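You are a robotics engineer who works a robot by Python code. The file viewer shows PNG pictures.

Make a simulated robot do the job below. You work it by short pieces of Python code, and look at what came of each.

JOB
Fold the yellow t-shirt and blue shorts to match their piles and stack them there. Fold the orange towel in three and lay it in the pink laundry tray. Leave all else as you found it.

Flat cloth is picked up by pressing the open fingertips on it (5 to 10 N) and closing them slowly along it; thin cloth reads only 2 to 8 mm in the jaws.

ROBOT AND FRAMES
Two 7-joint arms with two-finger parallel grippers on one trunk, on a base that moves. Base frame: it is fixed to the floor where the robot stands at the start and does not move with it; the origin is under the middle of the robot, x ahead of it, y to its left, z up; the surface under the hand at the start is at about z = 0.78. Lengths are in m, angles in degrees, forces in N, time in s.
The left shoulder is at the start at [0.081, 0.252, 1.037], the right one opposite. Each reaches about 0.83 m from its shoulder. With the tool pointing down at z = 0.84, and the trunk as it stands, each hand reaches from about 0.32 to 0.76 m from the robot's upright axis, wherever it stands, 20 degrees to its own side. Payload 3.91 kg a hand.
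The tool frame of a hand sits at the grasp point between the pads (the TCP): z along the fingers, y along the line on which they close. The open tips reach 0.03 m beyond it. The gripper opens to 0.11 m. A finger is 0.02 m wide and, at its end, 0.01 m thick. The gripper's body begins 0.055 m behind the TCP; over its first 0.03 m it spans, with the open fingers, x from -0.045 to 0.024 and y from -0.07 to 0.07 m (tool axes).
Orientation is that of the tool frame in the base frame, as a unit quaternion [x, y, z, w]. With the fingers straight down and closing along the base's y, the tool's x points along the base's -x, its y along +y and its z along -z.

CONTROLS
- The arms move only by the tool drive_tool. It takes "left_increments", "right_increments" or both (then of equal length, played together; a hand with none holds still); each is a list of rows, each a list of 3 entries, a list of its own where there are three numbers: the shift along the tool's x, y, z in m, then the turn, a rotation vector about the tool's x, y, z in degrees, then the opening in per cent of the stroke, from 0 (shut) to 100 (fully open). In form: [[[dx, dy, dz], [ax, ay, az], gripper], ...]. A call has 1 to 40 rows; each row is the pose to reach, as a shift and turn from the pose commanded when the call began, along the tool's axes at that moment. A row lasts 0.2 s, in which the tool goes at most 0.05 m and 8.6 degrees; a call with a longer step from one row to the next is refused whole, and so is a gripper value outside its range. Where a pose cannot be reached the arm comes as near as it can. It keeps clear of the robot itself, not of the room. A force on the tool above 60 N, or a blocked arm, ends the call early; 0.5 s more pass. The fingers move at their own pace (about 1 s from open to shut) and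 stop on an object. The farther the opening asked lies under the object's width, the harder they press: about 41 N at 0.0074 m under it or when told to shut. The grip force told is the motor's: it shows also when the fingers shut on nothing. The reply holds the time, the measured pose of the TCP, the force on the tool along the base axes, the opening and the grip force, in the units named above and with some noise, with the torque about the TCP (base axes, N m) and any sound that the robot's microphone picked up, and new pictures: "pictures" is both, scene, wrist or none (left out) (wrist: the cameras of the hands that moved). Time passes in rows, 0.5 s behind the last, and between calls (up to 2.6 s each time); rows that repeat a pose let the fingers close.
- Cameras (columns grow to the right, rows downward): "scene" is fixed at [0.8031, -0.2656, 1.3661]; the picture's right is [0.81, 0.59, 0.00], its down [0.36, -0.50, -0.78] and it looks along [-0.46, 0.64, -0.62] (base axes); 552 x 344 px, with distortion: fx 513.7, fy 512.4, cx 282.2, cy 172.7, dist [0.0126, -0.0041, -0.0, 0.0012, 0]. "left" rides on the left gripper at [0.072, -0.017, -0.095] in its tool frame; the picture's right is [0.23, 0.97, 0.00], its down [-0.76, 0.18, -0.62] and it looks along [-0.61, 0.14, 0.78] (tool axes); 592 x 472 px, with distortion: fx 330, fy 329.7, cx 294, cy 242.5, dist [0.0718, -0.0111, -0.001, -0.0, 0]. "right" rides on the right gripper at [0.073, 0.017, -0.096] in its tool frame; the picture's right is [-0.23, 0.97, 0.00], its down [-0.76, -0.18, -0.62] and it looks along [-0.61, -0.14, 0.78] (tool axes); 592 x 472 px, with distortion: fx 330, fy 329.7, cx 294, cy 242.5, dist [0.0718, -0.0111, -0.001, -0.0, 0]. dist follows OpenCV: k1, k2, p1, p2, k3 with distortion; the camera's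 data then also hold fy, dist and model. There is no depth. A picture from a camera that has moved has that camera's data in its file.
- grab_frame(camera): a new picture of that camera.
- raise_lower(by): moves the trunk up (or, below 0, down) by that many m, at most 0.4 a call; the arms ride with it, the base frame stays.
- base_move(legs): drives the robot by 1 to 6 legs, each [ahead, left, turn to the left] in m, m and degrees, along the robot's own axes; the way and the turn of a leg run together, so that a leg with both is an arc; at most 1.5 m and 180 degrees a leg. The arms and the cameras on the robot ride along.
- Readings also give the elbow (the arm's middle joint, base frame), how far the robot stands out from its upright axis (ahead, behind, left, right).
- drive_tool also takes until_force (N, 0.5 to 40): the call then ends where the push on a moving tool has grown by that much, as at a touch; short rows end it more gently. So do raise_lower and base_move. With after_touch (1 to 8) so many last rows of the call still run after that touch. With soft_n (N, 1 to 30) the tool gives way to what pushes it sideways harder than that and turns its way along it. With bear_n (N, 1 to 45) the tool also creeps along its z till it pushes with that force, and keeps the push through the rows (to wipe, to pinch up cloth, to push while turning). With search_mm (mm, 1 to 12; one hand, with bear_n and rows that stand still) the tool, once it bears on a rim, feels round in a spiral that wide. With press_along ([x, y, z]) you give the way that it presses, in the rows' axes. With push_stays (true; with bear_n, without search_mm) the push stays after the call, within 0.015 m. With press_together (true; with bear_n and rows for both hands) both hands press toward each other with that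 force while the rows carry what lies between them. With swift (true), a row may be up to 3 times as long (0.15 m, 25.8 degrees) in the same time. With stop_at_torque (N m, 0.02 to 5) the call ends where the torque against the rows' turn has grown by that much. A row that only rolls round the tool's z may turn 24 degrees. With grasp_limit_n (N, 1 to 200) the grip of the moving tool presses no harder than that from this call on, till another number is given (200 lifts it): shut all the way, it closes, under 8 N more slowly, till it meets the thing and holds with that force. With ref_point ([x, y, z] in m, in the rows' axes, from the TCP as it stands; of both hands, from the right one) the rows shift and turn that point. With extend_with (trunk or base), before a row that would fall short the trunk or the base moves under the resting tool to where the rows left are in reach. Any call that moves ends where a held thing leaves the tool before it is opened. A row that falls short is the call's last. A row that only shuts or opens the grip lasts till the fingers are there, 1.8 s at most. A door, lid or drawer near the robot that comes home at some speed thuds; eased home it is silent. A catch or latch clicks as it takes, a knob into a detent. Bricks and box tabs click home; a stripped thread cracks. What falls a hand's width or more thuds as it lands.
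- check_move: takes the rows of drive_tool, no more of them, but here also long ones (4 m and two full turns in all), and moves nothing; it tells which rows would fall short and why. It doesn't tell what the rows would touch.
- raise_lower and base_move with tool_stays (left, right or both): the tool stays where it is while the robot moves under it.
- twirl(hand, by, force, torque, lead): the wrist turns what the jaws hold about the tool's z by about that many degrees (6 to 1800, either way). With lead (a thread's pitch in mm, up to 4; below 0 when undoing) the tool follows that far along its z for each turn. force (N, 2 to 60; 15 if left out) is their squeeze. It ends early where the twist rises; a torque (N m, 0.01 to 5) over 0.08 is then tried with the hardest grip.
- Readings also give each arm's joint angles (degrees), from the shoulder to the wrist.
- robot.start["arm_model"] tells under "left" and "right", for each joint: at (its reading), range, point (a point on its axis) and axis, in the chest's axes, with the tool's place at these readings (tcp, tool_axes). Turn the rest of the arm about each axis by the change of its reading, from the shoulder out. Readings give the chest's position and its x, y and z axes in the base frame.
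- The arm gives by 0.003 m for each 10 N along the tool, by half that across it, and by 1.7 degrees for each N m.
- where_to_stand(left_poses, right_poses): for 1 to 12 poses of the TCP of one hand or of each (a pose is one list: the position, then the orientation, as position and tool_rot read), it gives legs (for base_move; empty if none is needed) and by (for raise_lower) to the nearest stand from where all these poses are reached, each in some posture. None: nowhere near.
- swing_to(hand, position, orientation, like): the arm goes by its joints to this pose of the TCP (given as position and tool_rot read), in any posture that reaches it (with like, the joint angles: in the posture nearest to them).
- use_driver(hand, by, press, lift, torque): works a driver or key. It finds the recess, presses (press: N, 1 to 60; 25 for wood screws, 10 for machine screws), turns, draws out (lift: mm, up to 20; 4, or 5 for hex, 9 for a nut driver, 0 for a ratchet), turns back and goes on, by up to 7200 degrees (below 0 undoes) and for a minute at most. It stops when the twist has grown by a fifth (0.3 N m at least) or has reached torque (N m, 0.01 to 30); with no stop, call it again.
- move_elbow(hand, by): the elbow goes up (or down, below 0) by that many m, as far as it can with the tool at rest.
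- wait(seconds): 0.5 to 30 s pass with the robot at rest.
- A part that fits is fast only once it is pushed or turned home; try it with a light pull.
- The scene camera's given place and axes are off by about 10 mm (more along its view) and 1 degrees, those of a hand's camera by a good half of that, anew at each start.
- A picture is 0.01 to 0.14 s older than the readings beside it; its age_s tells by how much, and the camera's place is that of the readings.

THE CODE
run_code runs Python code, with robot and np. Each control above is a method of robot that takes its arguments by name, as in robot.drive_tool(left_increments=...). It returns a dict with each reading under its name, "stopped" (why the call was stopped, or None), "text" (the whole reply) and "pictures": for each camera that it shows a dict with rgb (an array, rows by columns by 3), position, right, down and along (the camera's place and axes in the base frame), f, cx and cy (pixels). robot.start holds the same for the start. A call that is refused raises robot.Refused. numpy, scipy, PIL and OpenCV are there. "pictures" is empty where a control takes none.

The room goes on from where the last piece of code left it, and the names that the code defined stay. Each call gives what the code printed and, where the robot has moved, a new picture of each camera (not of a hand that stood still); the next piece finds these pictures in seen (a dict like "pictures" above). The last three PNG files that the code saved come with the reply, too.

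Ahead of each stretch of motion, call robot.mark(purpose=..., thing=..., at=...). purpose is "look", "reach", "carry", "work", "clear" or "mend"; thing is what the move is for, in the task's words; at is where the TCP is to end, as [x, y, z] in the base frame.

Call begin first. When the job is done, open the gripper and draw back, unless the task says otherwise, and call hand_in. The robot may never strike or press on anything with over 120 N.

Request:
begin()

```text
The code runs in /workdir/runs/start0.
clock: 0.0
left_position: [0.3634, 0.5006, 0.9454]
left_tool_rot: [0.004, 1.0, -0.002, -0.002]
left_contact_force: [0.0, 0.0, 0.0]
left_moment: [0.0, 0.0, 0.0]
left_gripper_width: 0.1099
left_gripper_force: 0.0
left_joint angles: [52.7, 116.1, -20.0, 116.2, 112.9, -80.4, 14.9]
left_elbow: [0.063, 0.555, 1.176]
right_position: [0.4969, 0.0599, 0.959]
right_tool_rot: [0.003, 1.0, 0.001, 0.002]
right_contact_force: [0.0, 0.0, 0.0]
right_moment: [0.0, 0.0, 0.0]
right_gripper_width: 0.1099
right_gripper_force: 0.1
right_joint angles: [135.2, 1.9, -85.4, 79.4, -79.7, 96.8, -101.1]
right_elbow: [0.4071, -0.233, 1.1071]
trunk travel left (down, up): [-0.299, 0.216]
robot x, y, heading: [-0.0001, -0.0014, 0.0]
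stands out: [0.54, 0.32, 0.63, 0.31]
chest position: [0.0644, -0.0, 1.0484]
chest axes: [[0.832, 0.0, -0.5547], [0.0, 1.0, 0.0], [0.5547, 0.0, 0.832]]
at 0 s; pictures: scene, right, left
```

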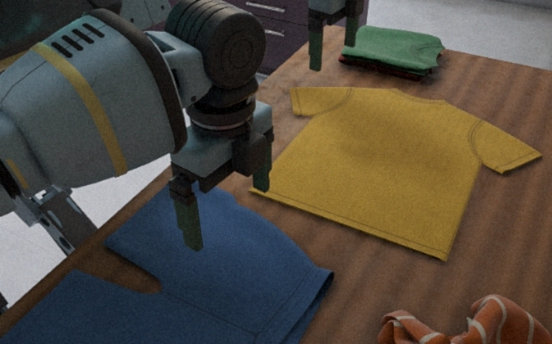

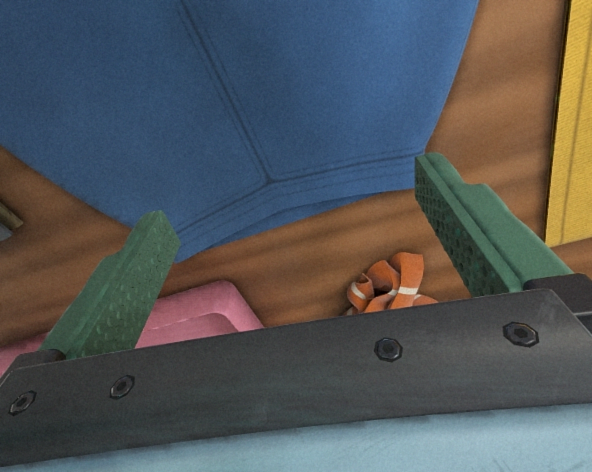

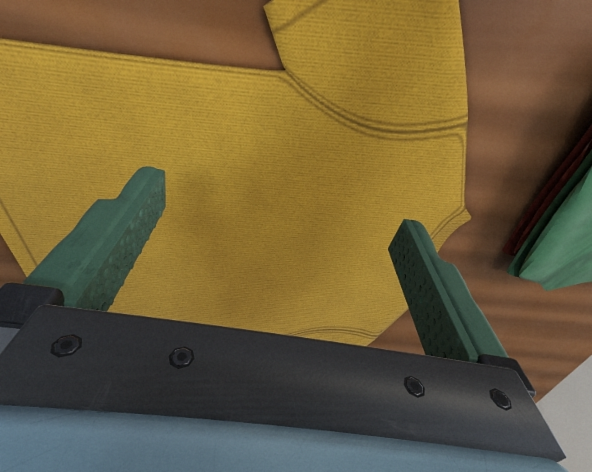

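```python
import cv2, numpy as np
from PIL import Image
print(robot.start.keys())
for k,v in robot.start['pictures'].items():
    print(k,{a:b for a,b in v.items() if a!='rgb'})
print(robot.start['arm_model'])
def save(p,name,s=2,g=1.0):
    im=p['rgb'] if isinstance(p,dict) else p
    im=np.array(im).astype(np.float32)/255
    im=(np.clip(im,0,1)**g*255).astype(np.uint8)
    Image.fromarray(cv2.resize(im,None,fx=s,fy=s,interpolation=cv2.INTER_CUBIC)).save(name)
save(robot.start['pictures']['scene'],'s.png',3,0.7)
```

```text
dict_keys(['stopped', 'text', 'clock', 'left_position', 'left_tool_rot', 'left_contact_force', 'left_moment', 'left_gripper_width', 'left_gripper_force', 'left_joint angles', 'left_elbow', 'right_position', 'right_tool_rot', 'right_contact_force', 'right_moment', 'right_gripper_width', 'right_gripper_force', 'right_joint angles', 'right_elbow', 'trunk travel left (down, up)', 'robot x, y, heading', 'stands out', 'chest position', 'chest axes', 'pictures', 'arm_model'])
scene {'position': array([ 0.8031, -0.2656,  1.3661]), 'right': array([0.8107, 0.5855, 0.    ]), 'down': array([ 0.3628, -0.5024, -0.7848]), 'along': array([-0.4595,  0.6363, -0.6197]), 'f': 513.7, 'cx': 282.2, 'cy': 172.7, 'fy': 512.4, 'dist': array([ 0.0126, -0.0041, -0.    ,  0.0012,  0.    ]), 'model': 'radial', 'age_s': 0.094}
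right {'position': array([0.4237, 0.0776, 1.0555]), 'right': array([0.2315, 0.9728, 0.0024]), 'down': array([ 0.758 , -0.1819,  0.6264]), 'along': array([ 0.6099, -0.1431, -0.7794]), 'f': 330.0, 'cx': 294.0, 'cy': 242.5, 'fy': 329.7, 'dist': array([ 0.0718, -0.0111, -0.001 , -0.    ,  0.    ]), 'model': 'radial', 'age_s': 0.027}
left {'position': array([0.292 , 0.4844, 1.0421]), 'right': array([-0.2193,  0.9756, -0.0033]), 'down': array([0.7651, 0.174 , 0.6199]), 'along': array([ 0.6054,  0.1335, -0.7846]), 'f': 330.0, 'cx': 294.0, 'cy': 242.5, 'fy': 329.7, 'dist': array([ 0.0718, -0.0111, -0.001 , -0.    ,  0.    ]), 'model': 'radial', 'age_s': 0.042}
{'left': {'at': [52.71, 116.07, -20.0, 116.19, 112.94, -80.4, 14.87], 'range': [[-66.0, 170.0], [-23.0, 147.0], [-147.0, 147.0], [2.0, 144.0], [-164.0, 164.0], [-115.0, 115.0], [-172.0, 172.0]], 'point': [[0.02, 0.182, 0.0], [0.02, 0.252, 0.0], [-0.0149, 0.3417, 0.0266], [-0.0719, 0.5555, 0.1054], [0.0164, 0.5559, 0.158], [0.2012, 0.5013, 0.2387], [0.2315, 0.501, 0.1928]], 'axis': [[0.0, -1.0, 0.0], [0.6058, 0.0, 0.7956], [0.3496, -0.8983, -0.2662], [0.4644, 0.4129, -0.7835], [-0.8845, 0.2616, -0.3863], [-0.2229, -0.9643, -0.1428], [-0.5517, 0.004, 0.8341]], 'slides': [False, False, False, False, False, False, False], 'tcp': [0.306, 0.5005, 0.0802], 'tool_axes': [[-0.834, 0.0083, -0.5517], [0.0091, 1.0, 0.0013], [0.5517, -0.004, -0.8341]]}, 'right': {'at': [135.24, 1.86, -85.39, 79.42, -79.7, 96.8, -101.11], 'range': [[-66.0, 170.0], [-23.0, 147.0], [-147.0, 147.0], [2.0, 144.0], [-164.0, 164.0], [-115.0, 115.0], [-172.0, 172.0]], 'point': [[0.02, -0.182, 0.0], [0.02, -0.252, 0.0], [0.0903, -0.2552, 0.0709], [0.2532, -0.2329, 0.2386], [0.2835, -0.1437, 0.2796], [0.3035, 0.0596, 0.3231], [0.3342, 0.0597, 0.2775]], 'axis': [[0.0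, -1.0, 0.0], [0.7101, 0.0, -0.7041], [0.7037, -0.0325, 0.7097], [-0.7097, -0.0803, 0.7], [0.0956, 0.9733, 0.2085], [-0.8137, 0.1971, -0.5469], [0.5581, 0.0014, -0.8298]], 'slides': [False, False, False, False, False, False, False], 'tcp': [0.4095, 0.0599, 0.1655], 'tool_axes': [[-0.8298, 0.0045, -0.5581], [0.0029, 1.0, 0.0036], [0.5581, 0.0014, -0.8298]]}}
at 0 s; pictures: s.png
```

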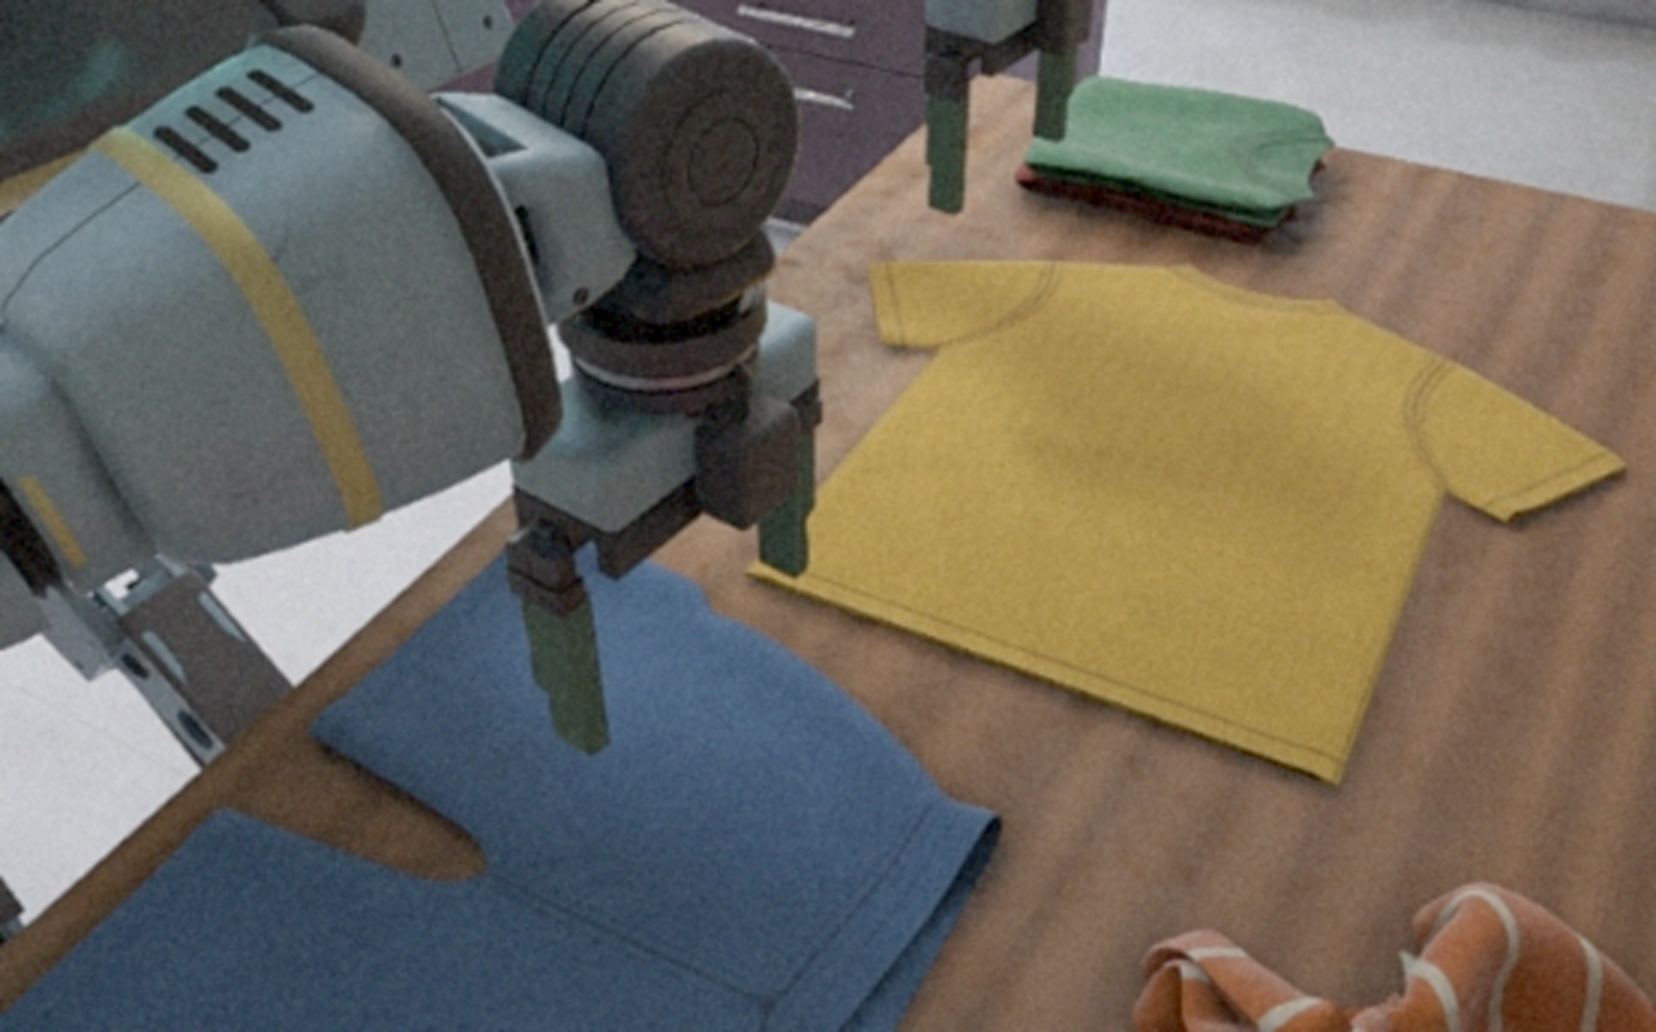

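```python
from scipy.spatial.transform import Rotation as R, Slerp
ZT=0.78
def Kd(p):
    K=np.array([[p['f'],0,p['cx']],[0,p.get('fy',p['f']),p['cy']],[0,0,1.]])
    return K,np.array(p.get('dist',np.zeros(5)),float)
def Rc(p): return np.array([p['right'],p['down'],p['along']],float)
def ray(p,u,v):
    K,d=Kd(p)
    n=cv2.undistortPoints(np.array([[[u,v]]],float),K,d)[0,0]
    r=Rc(p).T@np.array([n[0],n[1],1.]); return r/np.linalg.norm(r)
def unp(p,u,v,z=None):
    z=ZT if z is None else z
    r=ray(p,u,v); o=np.array(p['position'],float)
    return o+r*(z-o[2])/r[2]
def proj(p,P):
    P=np.asarray(P,float); sh=P.shape[:-1]; P=P.reshape(-1,3)
    c=(P-np.array(p['position']))@Rc(p).T
    K,d=Kd(p)
    z=np.where(c[:,2]>1e-3,c[:,2],np.nan)
    x=c[:,0]/z;y=c[:,1]/z;r2=x*x+y*y
    r2=np.where(r2<2.2,r2,np.nan)
    k=1+d[0]*r2+d[1]*r2*r2+d[4]*r2**3
    xd=x*k+2*d[2]*x*y+d[3]*(r2+2*x*x); yd=y*k+d[2]*(r2+2*y*y)+2*d[3]*x*y
    return np.stack([K[0,0]*xd+K[0,2],K[1,1]*yd+K[1,2]],-1).reshape(*sh,2)
def top(p,name=None,xr=(0.1,1.1),yr=(-0.7,1.0),res=0.0015,z=None,g=0.8,grid=0.1):
    # picture: up = +x, left = +y
    z=ZT if z is None else z
    xs=np.arange(xr[1],xr[0],-res); ys=np.arange(yr[1],yr[0],-res)
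    X,Y=np.meshgrid(xs,ys,indexing='ij')
    uv=proj(p,np.stack([X,Y,np.full_like(X,z)],-1))
    uv=np.nan_to_num(uv,nan=-10).astype(np.float32)
    im=cv2.remap(np.array(p['rgb']),uv[...,0],uv[...,1],cv2.INTER_CUBIC)
    im=((im/255.)**g*255).astype(np.uint8)
    if grid:
        ov=im.copy()
        for x in np.arange(np.ceil(xr[0]/grid)*grid,xr[1],grid):
            r=int(round((xr[1]-x)/res)); cv2.line(ov,(0,r),(im.shape[1],r),(255,255,255),1)
            cv2.putText(im,'%.2f'%x,(2,r-2),0,0.4,(0,255,255),1);cv2.putText(ov,'%.2f'%x,(2,r-2),0,0.4,(0,255,255),1)
        for y in np.arange(np.ceil(yr[0]/grid)*grid,yr[1],grid):
            c=int(round((yr[1]-y)/res)); cv2.line(ov,(c,0),(c,im.shape[0]),(255,255,255),1)
            cv2.putText(im,'%.2f'%y,(c+2,12),0,0.4,(0,255,255),1);cv2.putText(ov,'%.2f'%y,(c+2,12),0,0.4,(0,255,255),1)
        im=cv2.addWeighted(im,0.75,ov,0.25,0)
    if name: Image.fromarray(im).save(name)
    return im
P0=robot.start['pictures']
top(P0['scene'],'a.png');top(P0['left'],'b.png');top(P0['right'],'c.png');
```

```text
at 0 s; pictures: a.png, b.png, c.png
```

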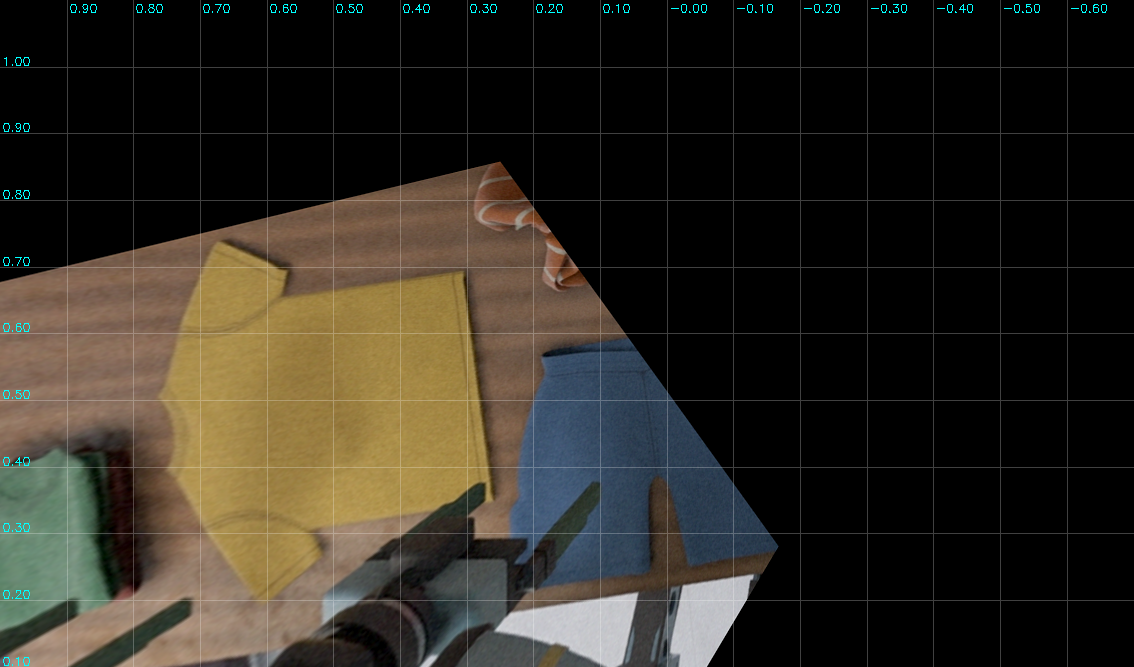

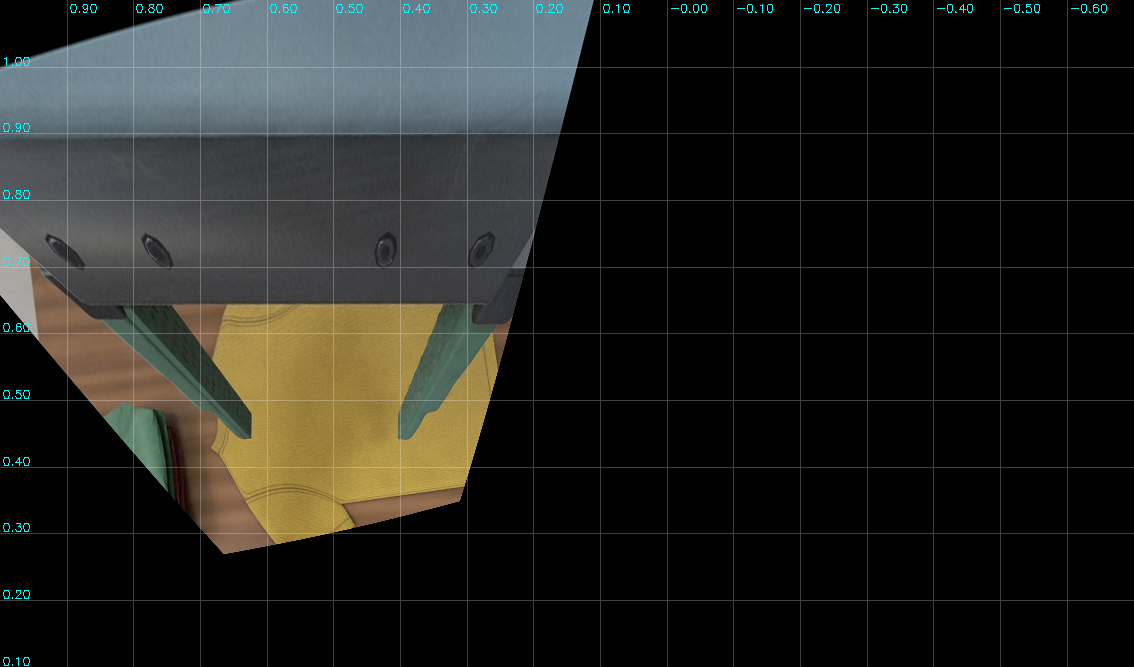

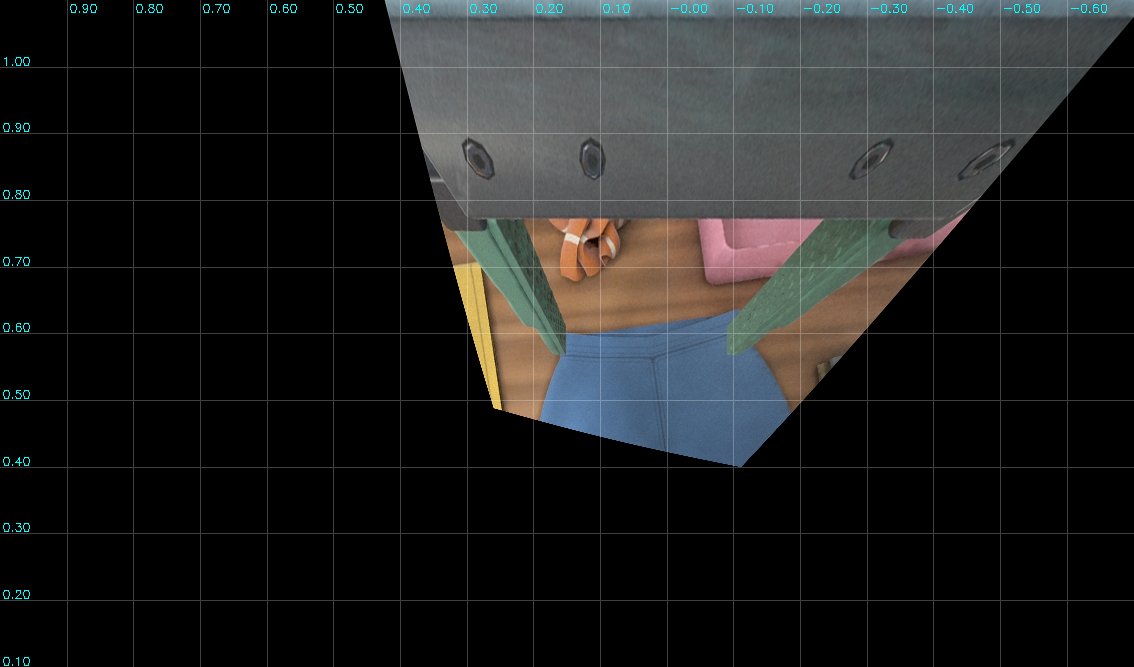

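```python
S={'r':robot.start}
LOG=[]
def upd(r):
    S['r']={**S['r'],**{k:v for k,v in r.items()}}
    LOG.append({k:v for k,v in r.items() if k!='pictures'})
    return r
def pos(h): return np.array(S['r'][h+'_position'],float)
def rot(h): return R.from_quat(S['r'][h+'_tool_rot'])
G={'left':100.,'right':100.}
DOWN=R.from_quat([0,1,0,0])
def ori(yaw=0,pitch=0,roll=0):
    # yaw about base z; pitch>0: fingers point toward +x (of the yawed frame); roll>0: fingers point toward +y
    return R.from_euler('z',yaw,degrees=True)*R.from_euler('y',-pitch,degrees=True)*R.from_euler('x',roll,degrees=True)*DOWN
def dense(h,wps,p0=None,r0=None,g0=None):
    # wps: list of (pos, rot, grip, nrows)
    p=pos(h) if p0 is None else p0; r=rot(h) if r0 is None else r0; g=G[h] if g0 is None else g0
    out=[]
    for (p1,r1,g1,n) in wps:
        p1=p if p1 is None else np.array(p1,float); r1=r if r1 is None else r1; g1=g if g1 is None else g1
        sl=Slerp([0,1],R.concatenate([r,r1]))
        for i in range(1,n+1):
            t=i/n; out.append((p+(p1-p)*t,sl(t),g+(g1-g)*t))
        p,r,g=p1,r1,g1
    return out
def torows(h,poses):
    p0=pos(h);r0=rot(h)
    return [[list(map(float,r0.inv().apply(p-p0))),list(map(float,(r0.inv()*r).as_rotvec(degrees=True))),float(np.clip(g,0,100))] for p,r,g in poses]
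def nrows(h,p1,r1,v=0.04,w=7.5,p0=None,r0=None):
    p0=pos(h) if p0 is None else np.array(p0); r0=rot(h) if r0 is None else r0
    return int(max(1,np.ceil(np.linalg.norm(np.array(p1)-p0)/v),np.ceil(np.degrees((r0.inv()*r1).magnitude())/w)))
def brief(r):
    s='t=%.1f stopped=%s'%(r.get('clock',-1),r.get('stopped'))
    for h in('left','right'):
        if h+'_position' in r:
            z=R.from_quat(r[h+'_tool_rot'])
            s+='\n %s p=%s zax=%s yax=%s F=%s w=%.4f gf=%.1f J=%s el=%s'%(h,np.round(r[h+'_position'],4),np.round(z.apply([0,0,1]),2),np.round(z.apply([0,1,0]),2),r[h+'_contact_force'],r[h+'_gripper_width'],r[h+'_gripper_force'],np.round(r[h+'_joint angles']).astype(int),r[h+'_elbow'])
    keys=set(r.keys())
    extra=[l for l in r.get('text','').split('\n') if l.split(':')[0] not in keys]
    if extra: s+='\n  '+' | '.join(extra)
    print(s)
def drive(L=None,Rr=None,quiet=False,**kw):
    a={}
    if L is not None and Rr is not None:
        n=max(len(L),len(Rr)); L=L+[L[-1]]*(n-len(L)); Rr=Rr+[Rr[-1]]*(n-len(Rr))
    if L is not None: a['left_increments']=torows('left',L)
    if Rr is not None: a['right_increments']=torows('right',Rr)
    r=upd(robot.drive_tool(**a,**kw))
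    if L is not None: G['left']=L[-1][2]
    if Rr is not None: G['right']=Rr[-1][2]
    if not quiet: brief(r)
    return r
def check(L=None,Rr=None):
    a={}
    if L is not None and Rr is not None:
        n=max(len(L),len(Rr)); L=L+[L[-1]]*(n-len(L)); Rr=Rr+[Rr[-1]]*(n-len(Rr))
    if L is not None: a['left_increments']=torows('left',L)
    if Rr is not None: a['right_increments']=torows('right',Rr)
    r=robot.check_move(**a); print(r['text']); return r
def go(h,p,r=None,g=None,v=0.04,w=7.5):
    r=rot(h) if r is None else r
    return dense(h,[(p,r,g,nrows(h,p,r,v,w))])
Lp=go('left',[0.32,0.68,1.10],ori(0,-10))
Rp=go('right',[0.42,-0.15,1.22],ori(0,-5))
r=check(Lp,Rp); print(r.keys())
```

```text
right hand would fall short: row 6, 7, 8, 9 (row 6: the arm would meet the robot's body; short by 0.032 m and 0.0 degrees; the last pose is in reach with the trunk moved by 0.05 m; with extend_with the robot looks for a place from which the rows are in reach)
dict_keys(['stopped', 'text', 'right hand would fall short', 'pictures'])
at 0 s; pictures: scene
```

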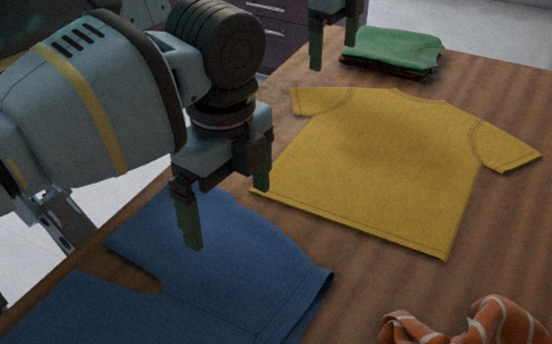

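```python
for p,o in [([0.42,-0.25,1.15],ori(0,0)),([0.45,-0.2,1.15],ori(0,0)),([0.42,-0.2,1.12],ori(0,0)),([0.45,-0.22,1.2],ori(0,0)),([0.40,-0.25,1.12],ori(0,-10))]:
    print(p); check(None,go('right',p,o))
for p,o in [([0.32,0.68,1.10],ori(0,-15)),([0.28,0.70,1.05],ori(0,-15))]:
    print(p); check(go('left',p,o))
```

```text
[0.42, -0.25, 1.15]
every row is in reach
[0.45, -0.2, 1.15]
every row is in reach
[0.42, -0.2, 1.12]
every row is in reach
[0.45, -0.22, 1.2]
every row is in reach
[0.4, -0.25, 1.12]
every row is in reach
[0.32, 0.68, 1.1]
every row is in reach
[0.28, 0.7, 1.05]
every row is in reach
at 0 s; pictures: scene
```

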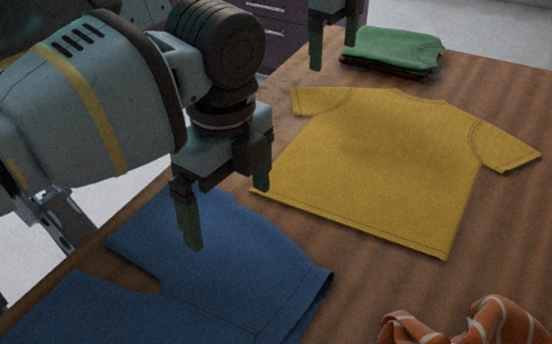

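```python
robot.mark(purpose='look',thing='piles, towel and laundry tray',at=[0.43,-0.22,1.18])
r=drive(go('left',[0.32,0.70,1.08],ori(0,-15)),go('right',[0.43,-0.22,1.18],ori(0,-5)),pictures='both')
P1=r['pictures']
save(P1['left'],'a.png',2,0.8);save(P1['right'],'b.png',2,0.8)
```

```text
t=2.5 stopped=None
 left p=[0.3198 0.6998 1.0799] zax=[-0.26 -0.   -0.97] yax=[-0.  1.  0.] F=[0.1, 0.0, -0.4] w=0.1099 gf=0.0 J=[  32  126  -14   62  121 -106  -32] el=[0.117, 0.526, 1.225]
 right p=[ 0.4299 -0.2205  1.1796] zax=[-0.09  0.   -1.  ] yax=[-0.  1.  0.] F=[0.2, 0.3, -0.3] w=0.1099 gf=0.1 J=[ 169   39  -95   90  -48  115 -121] el=[0.276, -0.44, 1.2332]
at 2 s; pictures: scene, right, left, a.png, b.png
```

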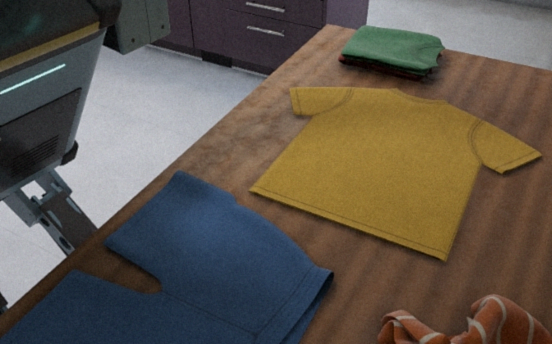

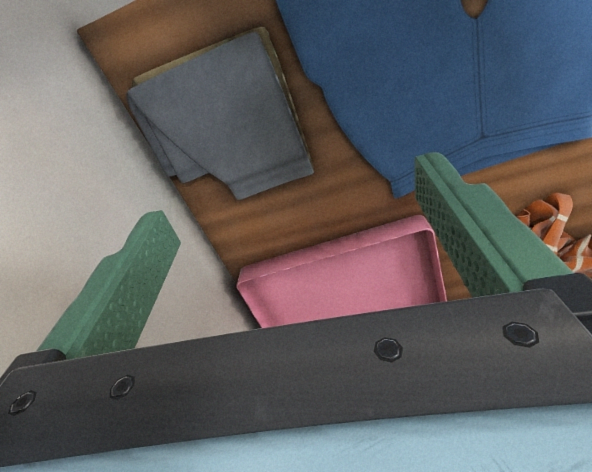

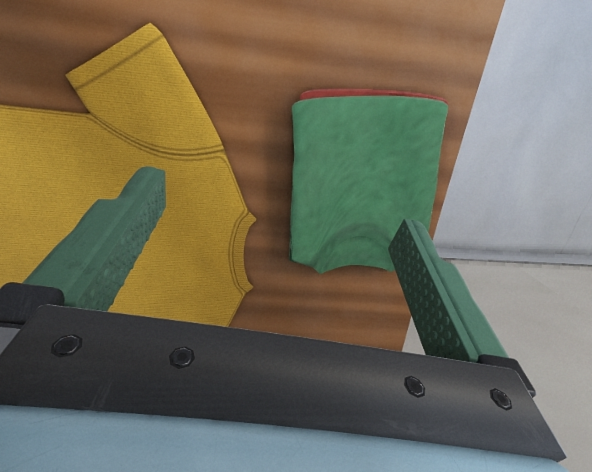

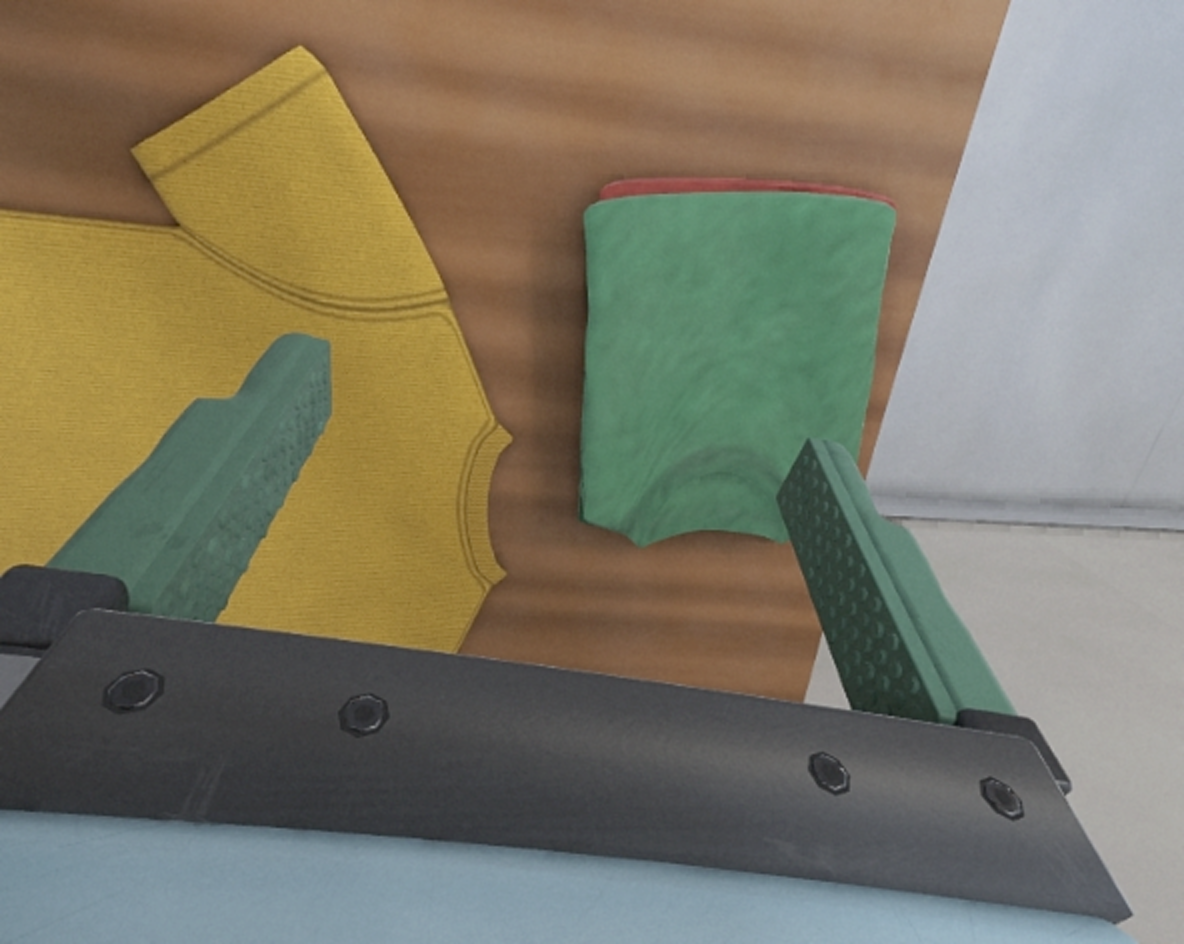

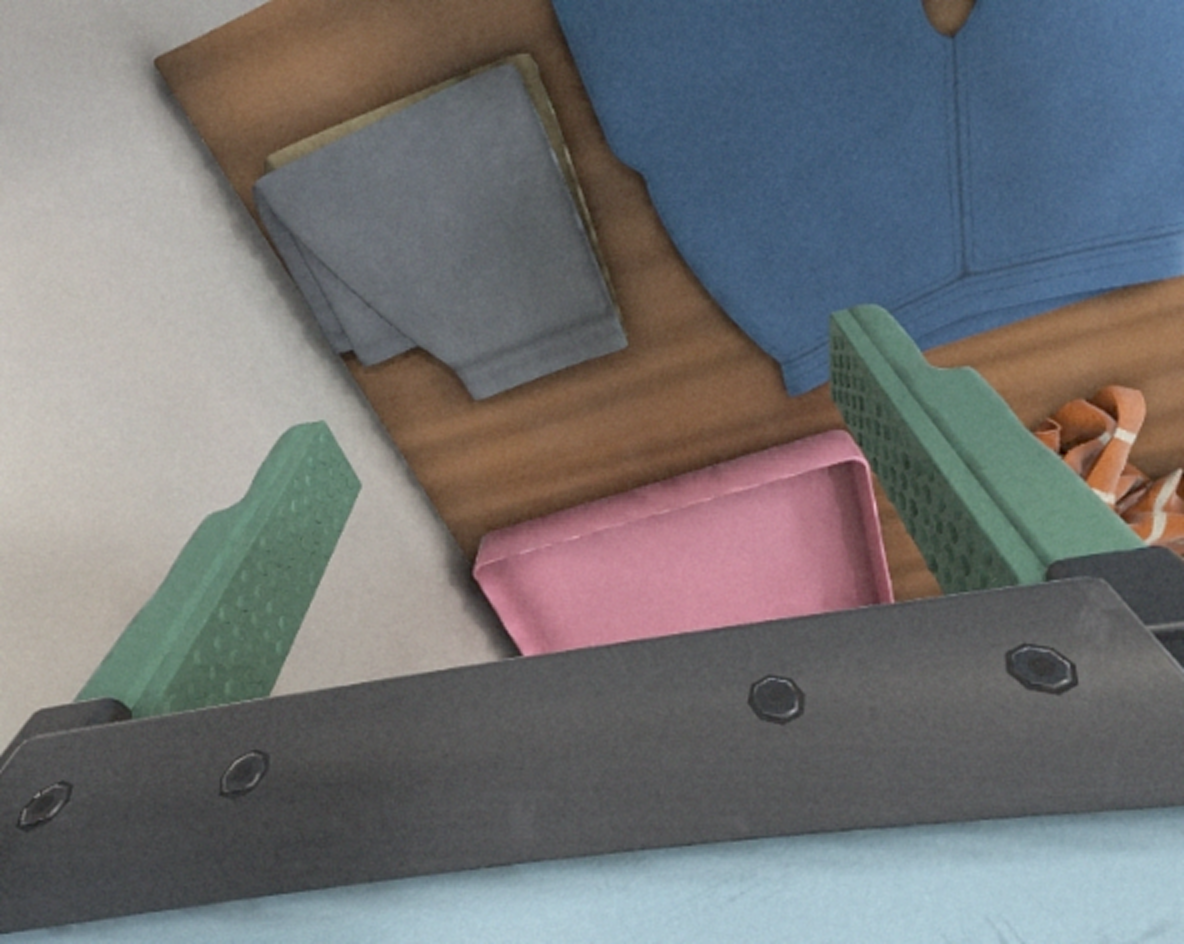

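```python
top(P1['left'],'a.png',xr=(0.15,0.75),yr=(0.3,1.05),res=0.0007,grid=0.05)
top(P1['right'],'b.png',xr=(0.2,1.0),yr=(-0.6,0.3),res=0.0008,grid=0.05)
fr=[robot.grab_frame(camera='scene')['pictures']['scene'] for i in range(8)]
SC1=dict(fr[0]); SC1['rgb']=np.mean([f['rgb'] for f in fr],0).astype(np.uint8)
save(SC1,'c.png',3,0.7)
print(S['r']['clock'], robot.grab_frame(camera='scene').get('clock'))
```

```text
2.5 None
at 2 s; pictures: a.png, b.png, c.png
```

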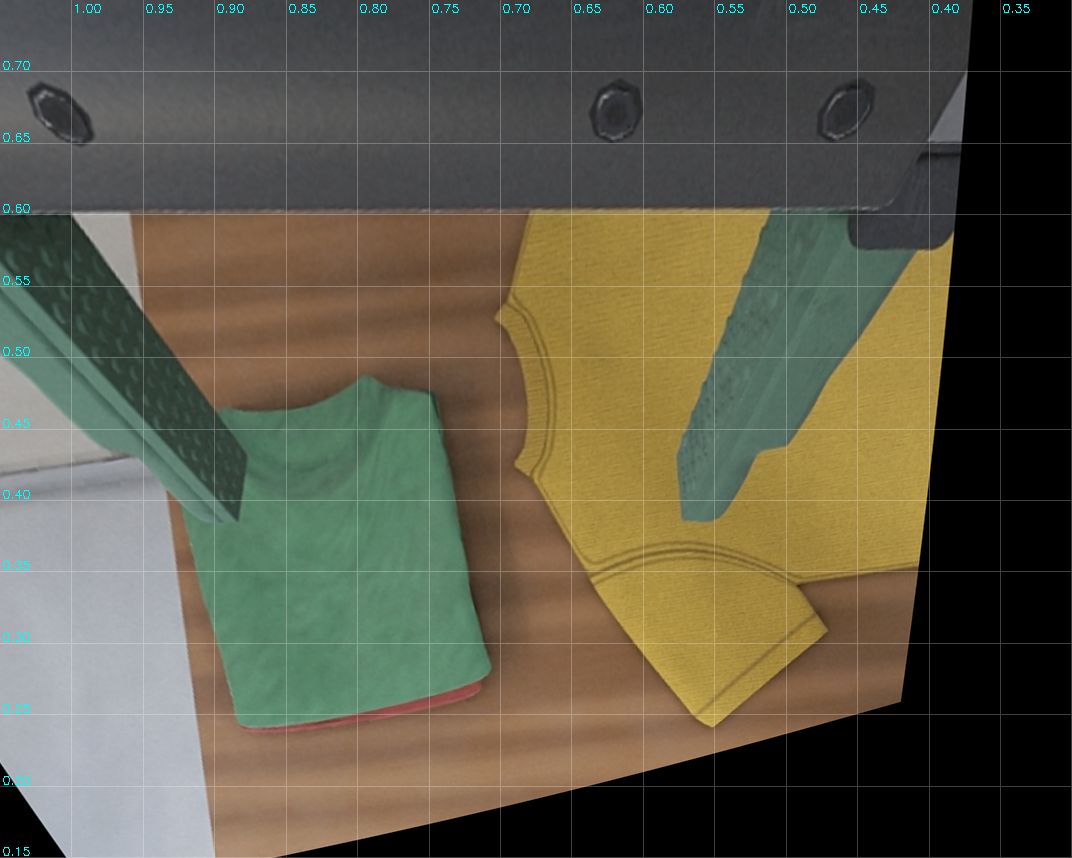

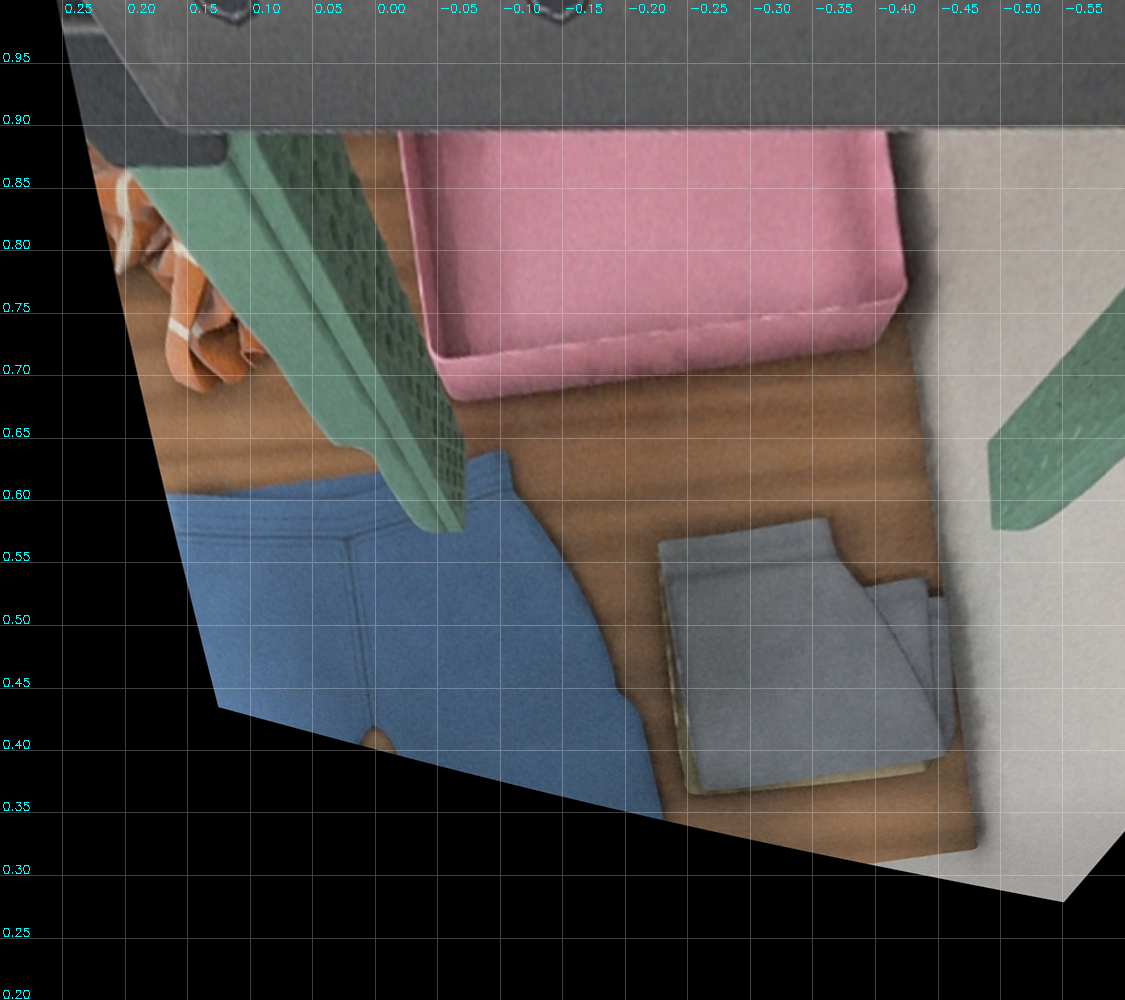

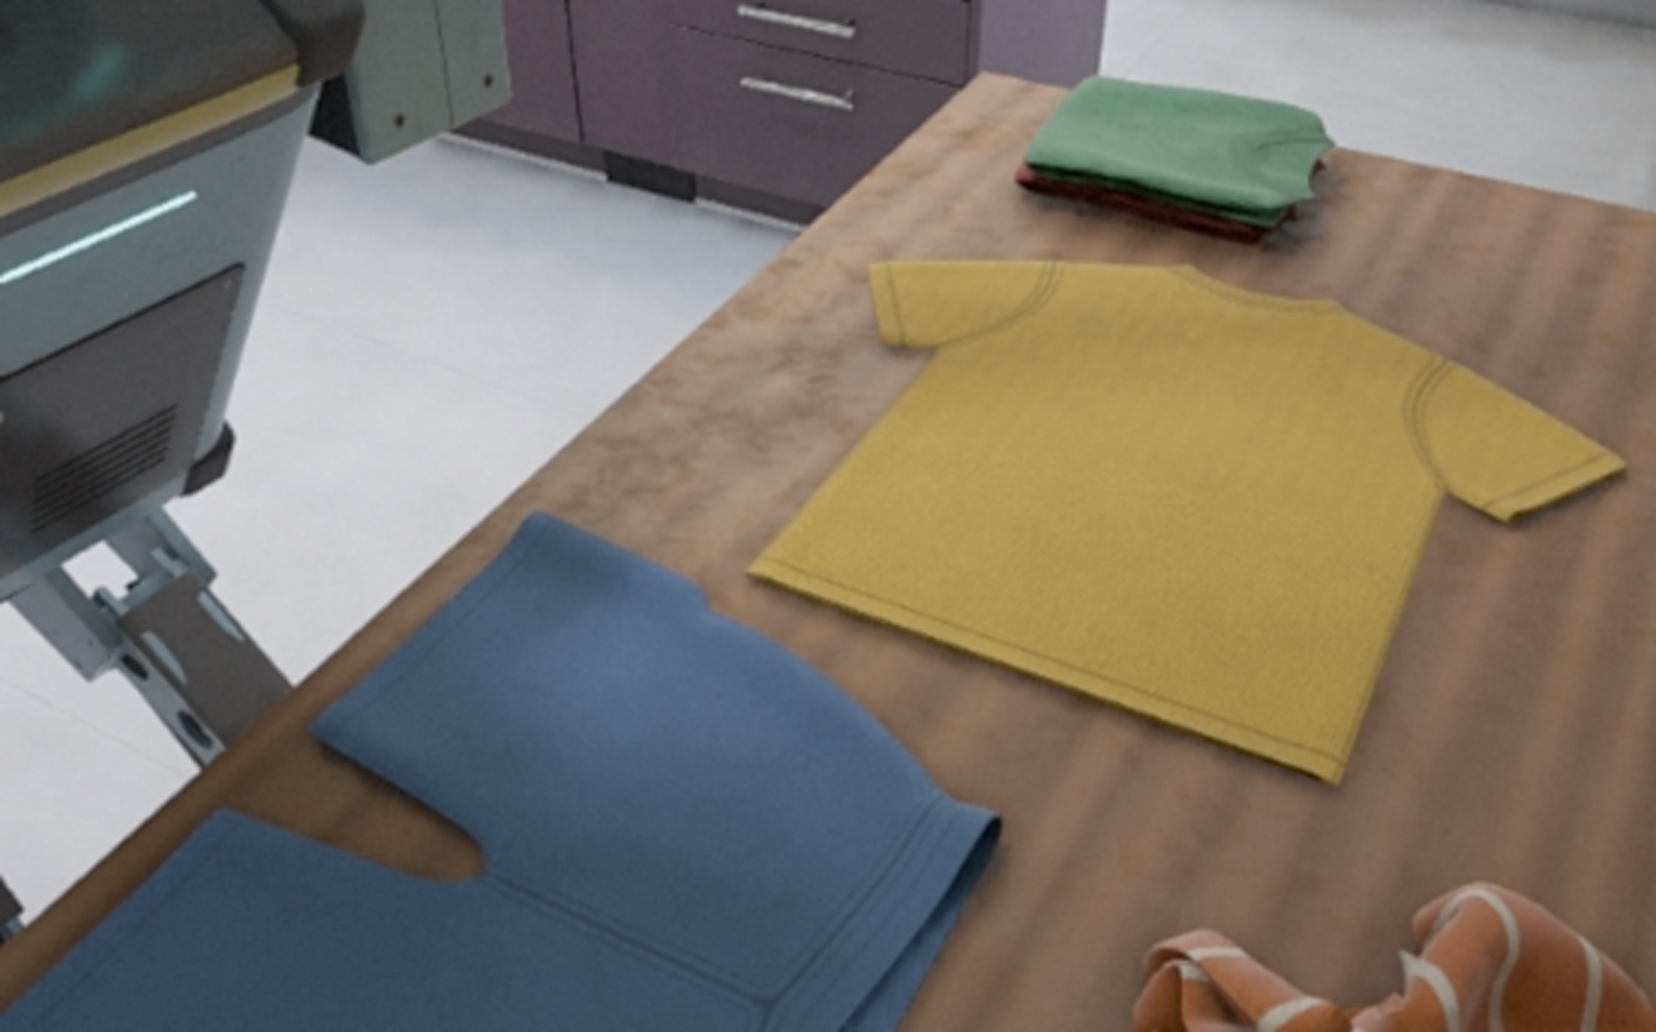

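```python
from scipy.optimize import least_squares
def px(u,v,s): return ((u+0.5)/s-0.5,(v+0.5)/s-0.5)
views={'S':(SC1,'scene'),'L0':(P0['left'],'left'),'L1':(P1['left'],'left'),'R0':(P0['right'],'right'),'R1':(P1['right'],'right')}
obs=[{'S':px(936,349,3),'L1':px(178,227,2),'L0':(284,70)},
{'S':px(884,345,3),'L1':px(132,150,2),'L0':(264,6)},
{'S':px(869,264,3),'L1':px(301,45,2)},
{'S':px(1190,265,3),'L1':px(513,440,2),'L0':(471,217)},
{'S':px(1332,299,3),'L1':px(506,575,2)},
{'S':px(486,870,3),'R1':px(953,38,2)},
{'S':px(768,1003,3),'R1':px(966,274,2),'R0':(269,181)},
{'S':px(1339,784,3),'R0':(546,247)}]
CAL={'scene':np.zeros(6),'left':np.zeros(6),'right':np.zeros(6)}
def corr(p,c):
    q=dict(p); M=Rc(p); q['position']=np.array(p['position'])+M.T@c[:3]
    M2=R.from_rotvec(c[3:]).as_matrix()@M
    q['right'],q['down'],q['along']=M2; return q
def fit(views,obs,zprior=(0.785,0.02)):
    def res(x):
        c={'scene':x[0:6],'left':x[6:12],'right':x[12:18]}; z=x[18]; pts=x[19:].reshape(-1,3)
        o=[c['scene'][:3]/np.array([.008,.008,.015]),c['scene'][3:]/np.radians(1),c['left'][:3]/.005,c['left'][3:]/np.radians(.5),c['right'][:3]/.005,c['right'][3:]/np.radians(.5),[(z-zprior[0])/zprior[1]],(pts[:,2]-z)/0.003]
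        for ob,P in zip(obs,pts):
            for k,uv in ob.items():
                o.append(np.nan_to_num(proj(corr(views[k][0],c[views[k][1]]),P)-np.array(uv),nan=100)/1.0)
        return np.concatenate(o)
    p0=[unp(views[list(o)[-1]][0],*o[list(o)[-1]]) for o in obs]
    s=least_squares(res,np.r_[np.zeros(18),0.785,np.ravel(p0)])
    return s
s=fit(views,obs)
print(np.round(s.x[:18].reshape(3,6)*[1000,1000,1000,57.3,57.3,57.3],2),s.x[18],np.round(s.x[19:].reshape(-1,3),3),np.round(s.fun,1))
```

```text
[[ 2.46  8.   10.01  1.43 -0.29  0.5 ]
 [-0.09  0.57 -5.45  0.22 -0.13  0.28]
 [ 1.49  1.81  0.78 -0.32  0.18  0.57]] 0.7769043833735864 [[0.344 0.488 0.776]
 [0.311 0.467 0.777]
 [0.241 0.549 0.777]
 [0.43  0.691 0.776]
 [0.534 0.706 0.778]
 [0.417 0.    0.778]
 [0.564 0.021 0.779]
 [0.71  0.286 0.774]] [ 0.3  1.   0.7  1.4 -0.3  0.5 -0.   0.1 -1.1  0.4 -0.3  0.6  0.3  0.4
  0.2 -0.6  0.4  1.1 -0.4 -0.2  0.1  0.1 -0.4  0.2  0.4  0.8 -1.1  1.
 -0.1 -0.2 -0.1 -0.  -0.2 -0.6 -0.1  0.1  0.5 -0.  -0.1 -0.3 -0.   0.1
  0.1 -0.1  0.2 -0.3  0.   0.3  0.1  0.2  0.1  0.  -0.2  0.3  0.2 -0.1
 -0.2 -0.   0.2 -0.5 -0.8  0.4  0.3 -0.4 -0.2  0.1  0.5]
at 2 s; pictures: none, as the robot has not moved
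```

```python
CAL={'scene':s.x[0:6],'left':s.x[6:12],'right':s.x[12:18]}
ZT=0.777
def cam(name,n=4):
    fr=[robot.grab_frame(camera=name)['pictures'][name] for i in range(n)]
    p=dict(fr[0]); p['rgb']=np.mean([f['rgb'] for f in fr],0).astype(np.uint8)
    return corr(p,CAL[name])
C1={'scene':corr(SC1,CAL['scene']),'left':cam('left'),'right':cam('right')}
top(C1['scene'],'a.png',xr=(0.1,0.9),yr=(-0.25,1.0),res=0.001,grid=0.05)
def U(p,pts,s=1,z=None):
    return {k:np.round(unp(p,*px(u,v,s),z=z),3) for k,(u,v) in pts.items()}
sh=U(C1['scene'],dict(hemN=(748,573),hemF=(1339,784),pitN=(936,349),pitF=(1447,492),slvNlo=(884,345),slvNup=(869,264),slvFlo=(1508,521),slvFup=(1627,467),shN=(1052,262),shF=(1447,360),colN=(1190,265),colF=(1332,299),
 shL_out=(537,511),shL_in=(311,732),shR_in=(222,808),crotch=(486,870),waistL=(1000,818),tc=(982,71),te=(0,985),te2=(1655,212)),3)
for k,v in sh.items(): print(k,v)
im=C1['right']['rgb'][10:220,100:340]; save(im,'b.png',5,0.7)
im=C1['scene']['rgb'][10:100,325:460]; save(im,'c.png',9,0.7)
```

```text
hemN [0.384 0.232 0.777]
hemF [0.711 0.282 0.777]
pitN [0.343 0.485 0.777]
pitF [0.675 0.539 0.777]
slvNlo [0.312 0.468 0.777]
slvNup [0.242 0.55  0.777]
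slvFlo [0.713 0.533 0.777]
slvFup [0.755 0.629 0.777]
shN [0.348 0.633 0.777]
shF [0.625 0.679 0.777]
colN [0.431 0.69  0.777]
colF [0.533 0.707 0.777]
shL_out [0.25  0.201 0.777]
shL_in [0.284 0.009 0.777]
shR_in [ 0.289 -0.048  0.777]
crotch [0.416 0.001 0.777]
waistL [0.59  0.166 0.777]
tc [0.126 0.889 0.777]
te [ 0.294 -0.163  0.777]
te2 [0.684 0.978 0.777]
at 2 s; pictures: a.png, b.png, c.png
```

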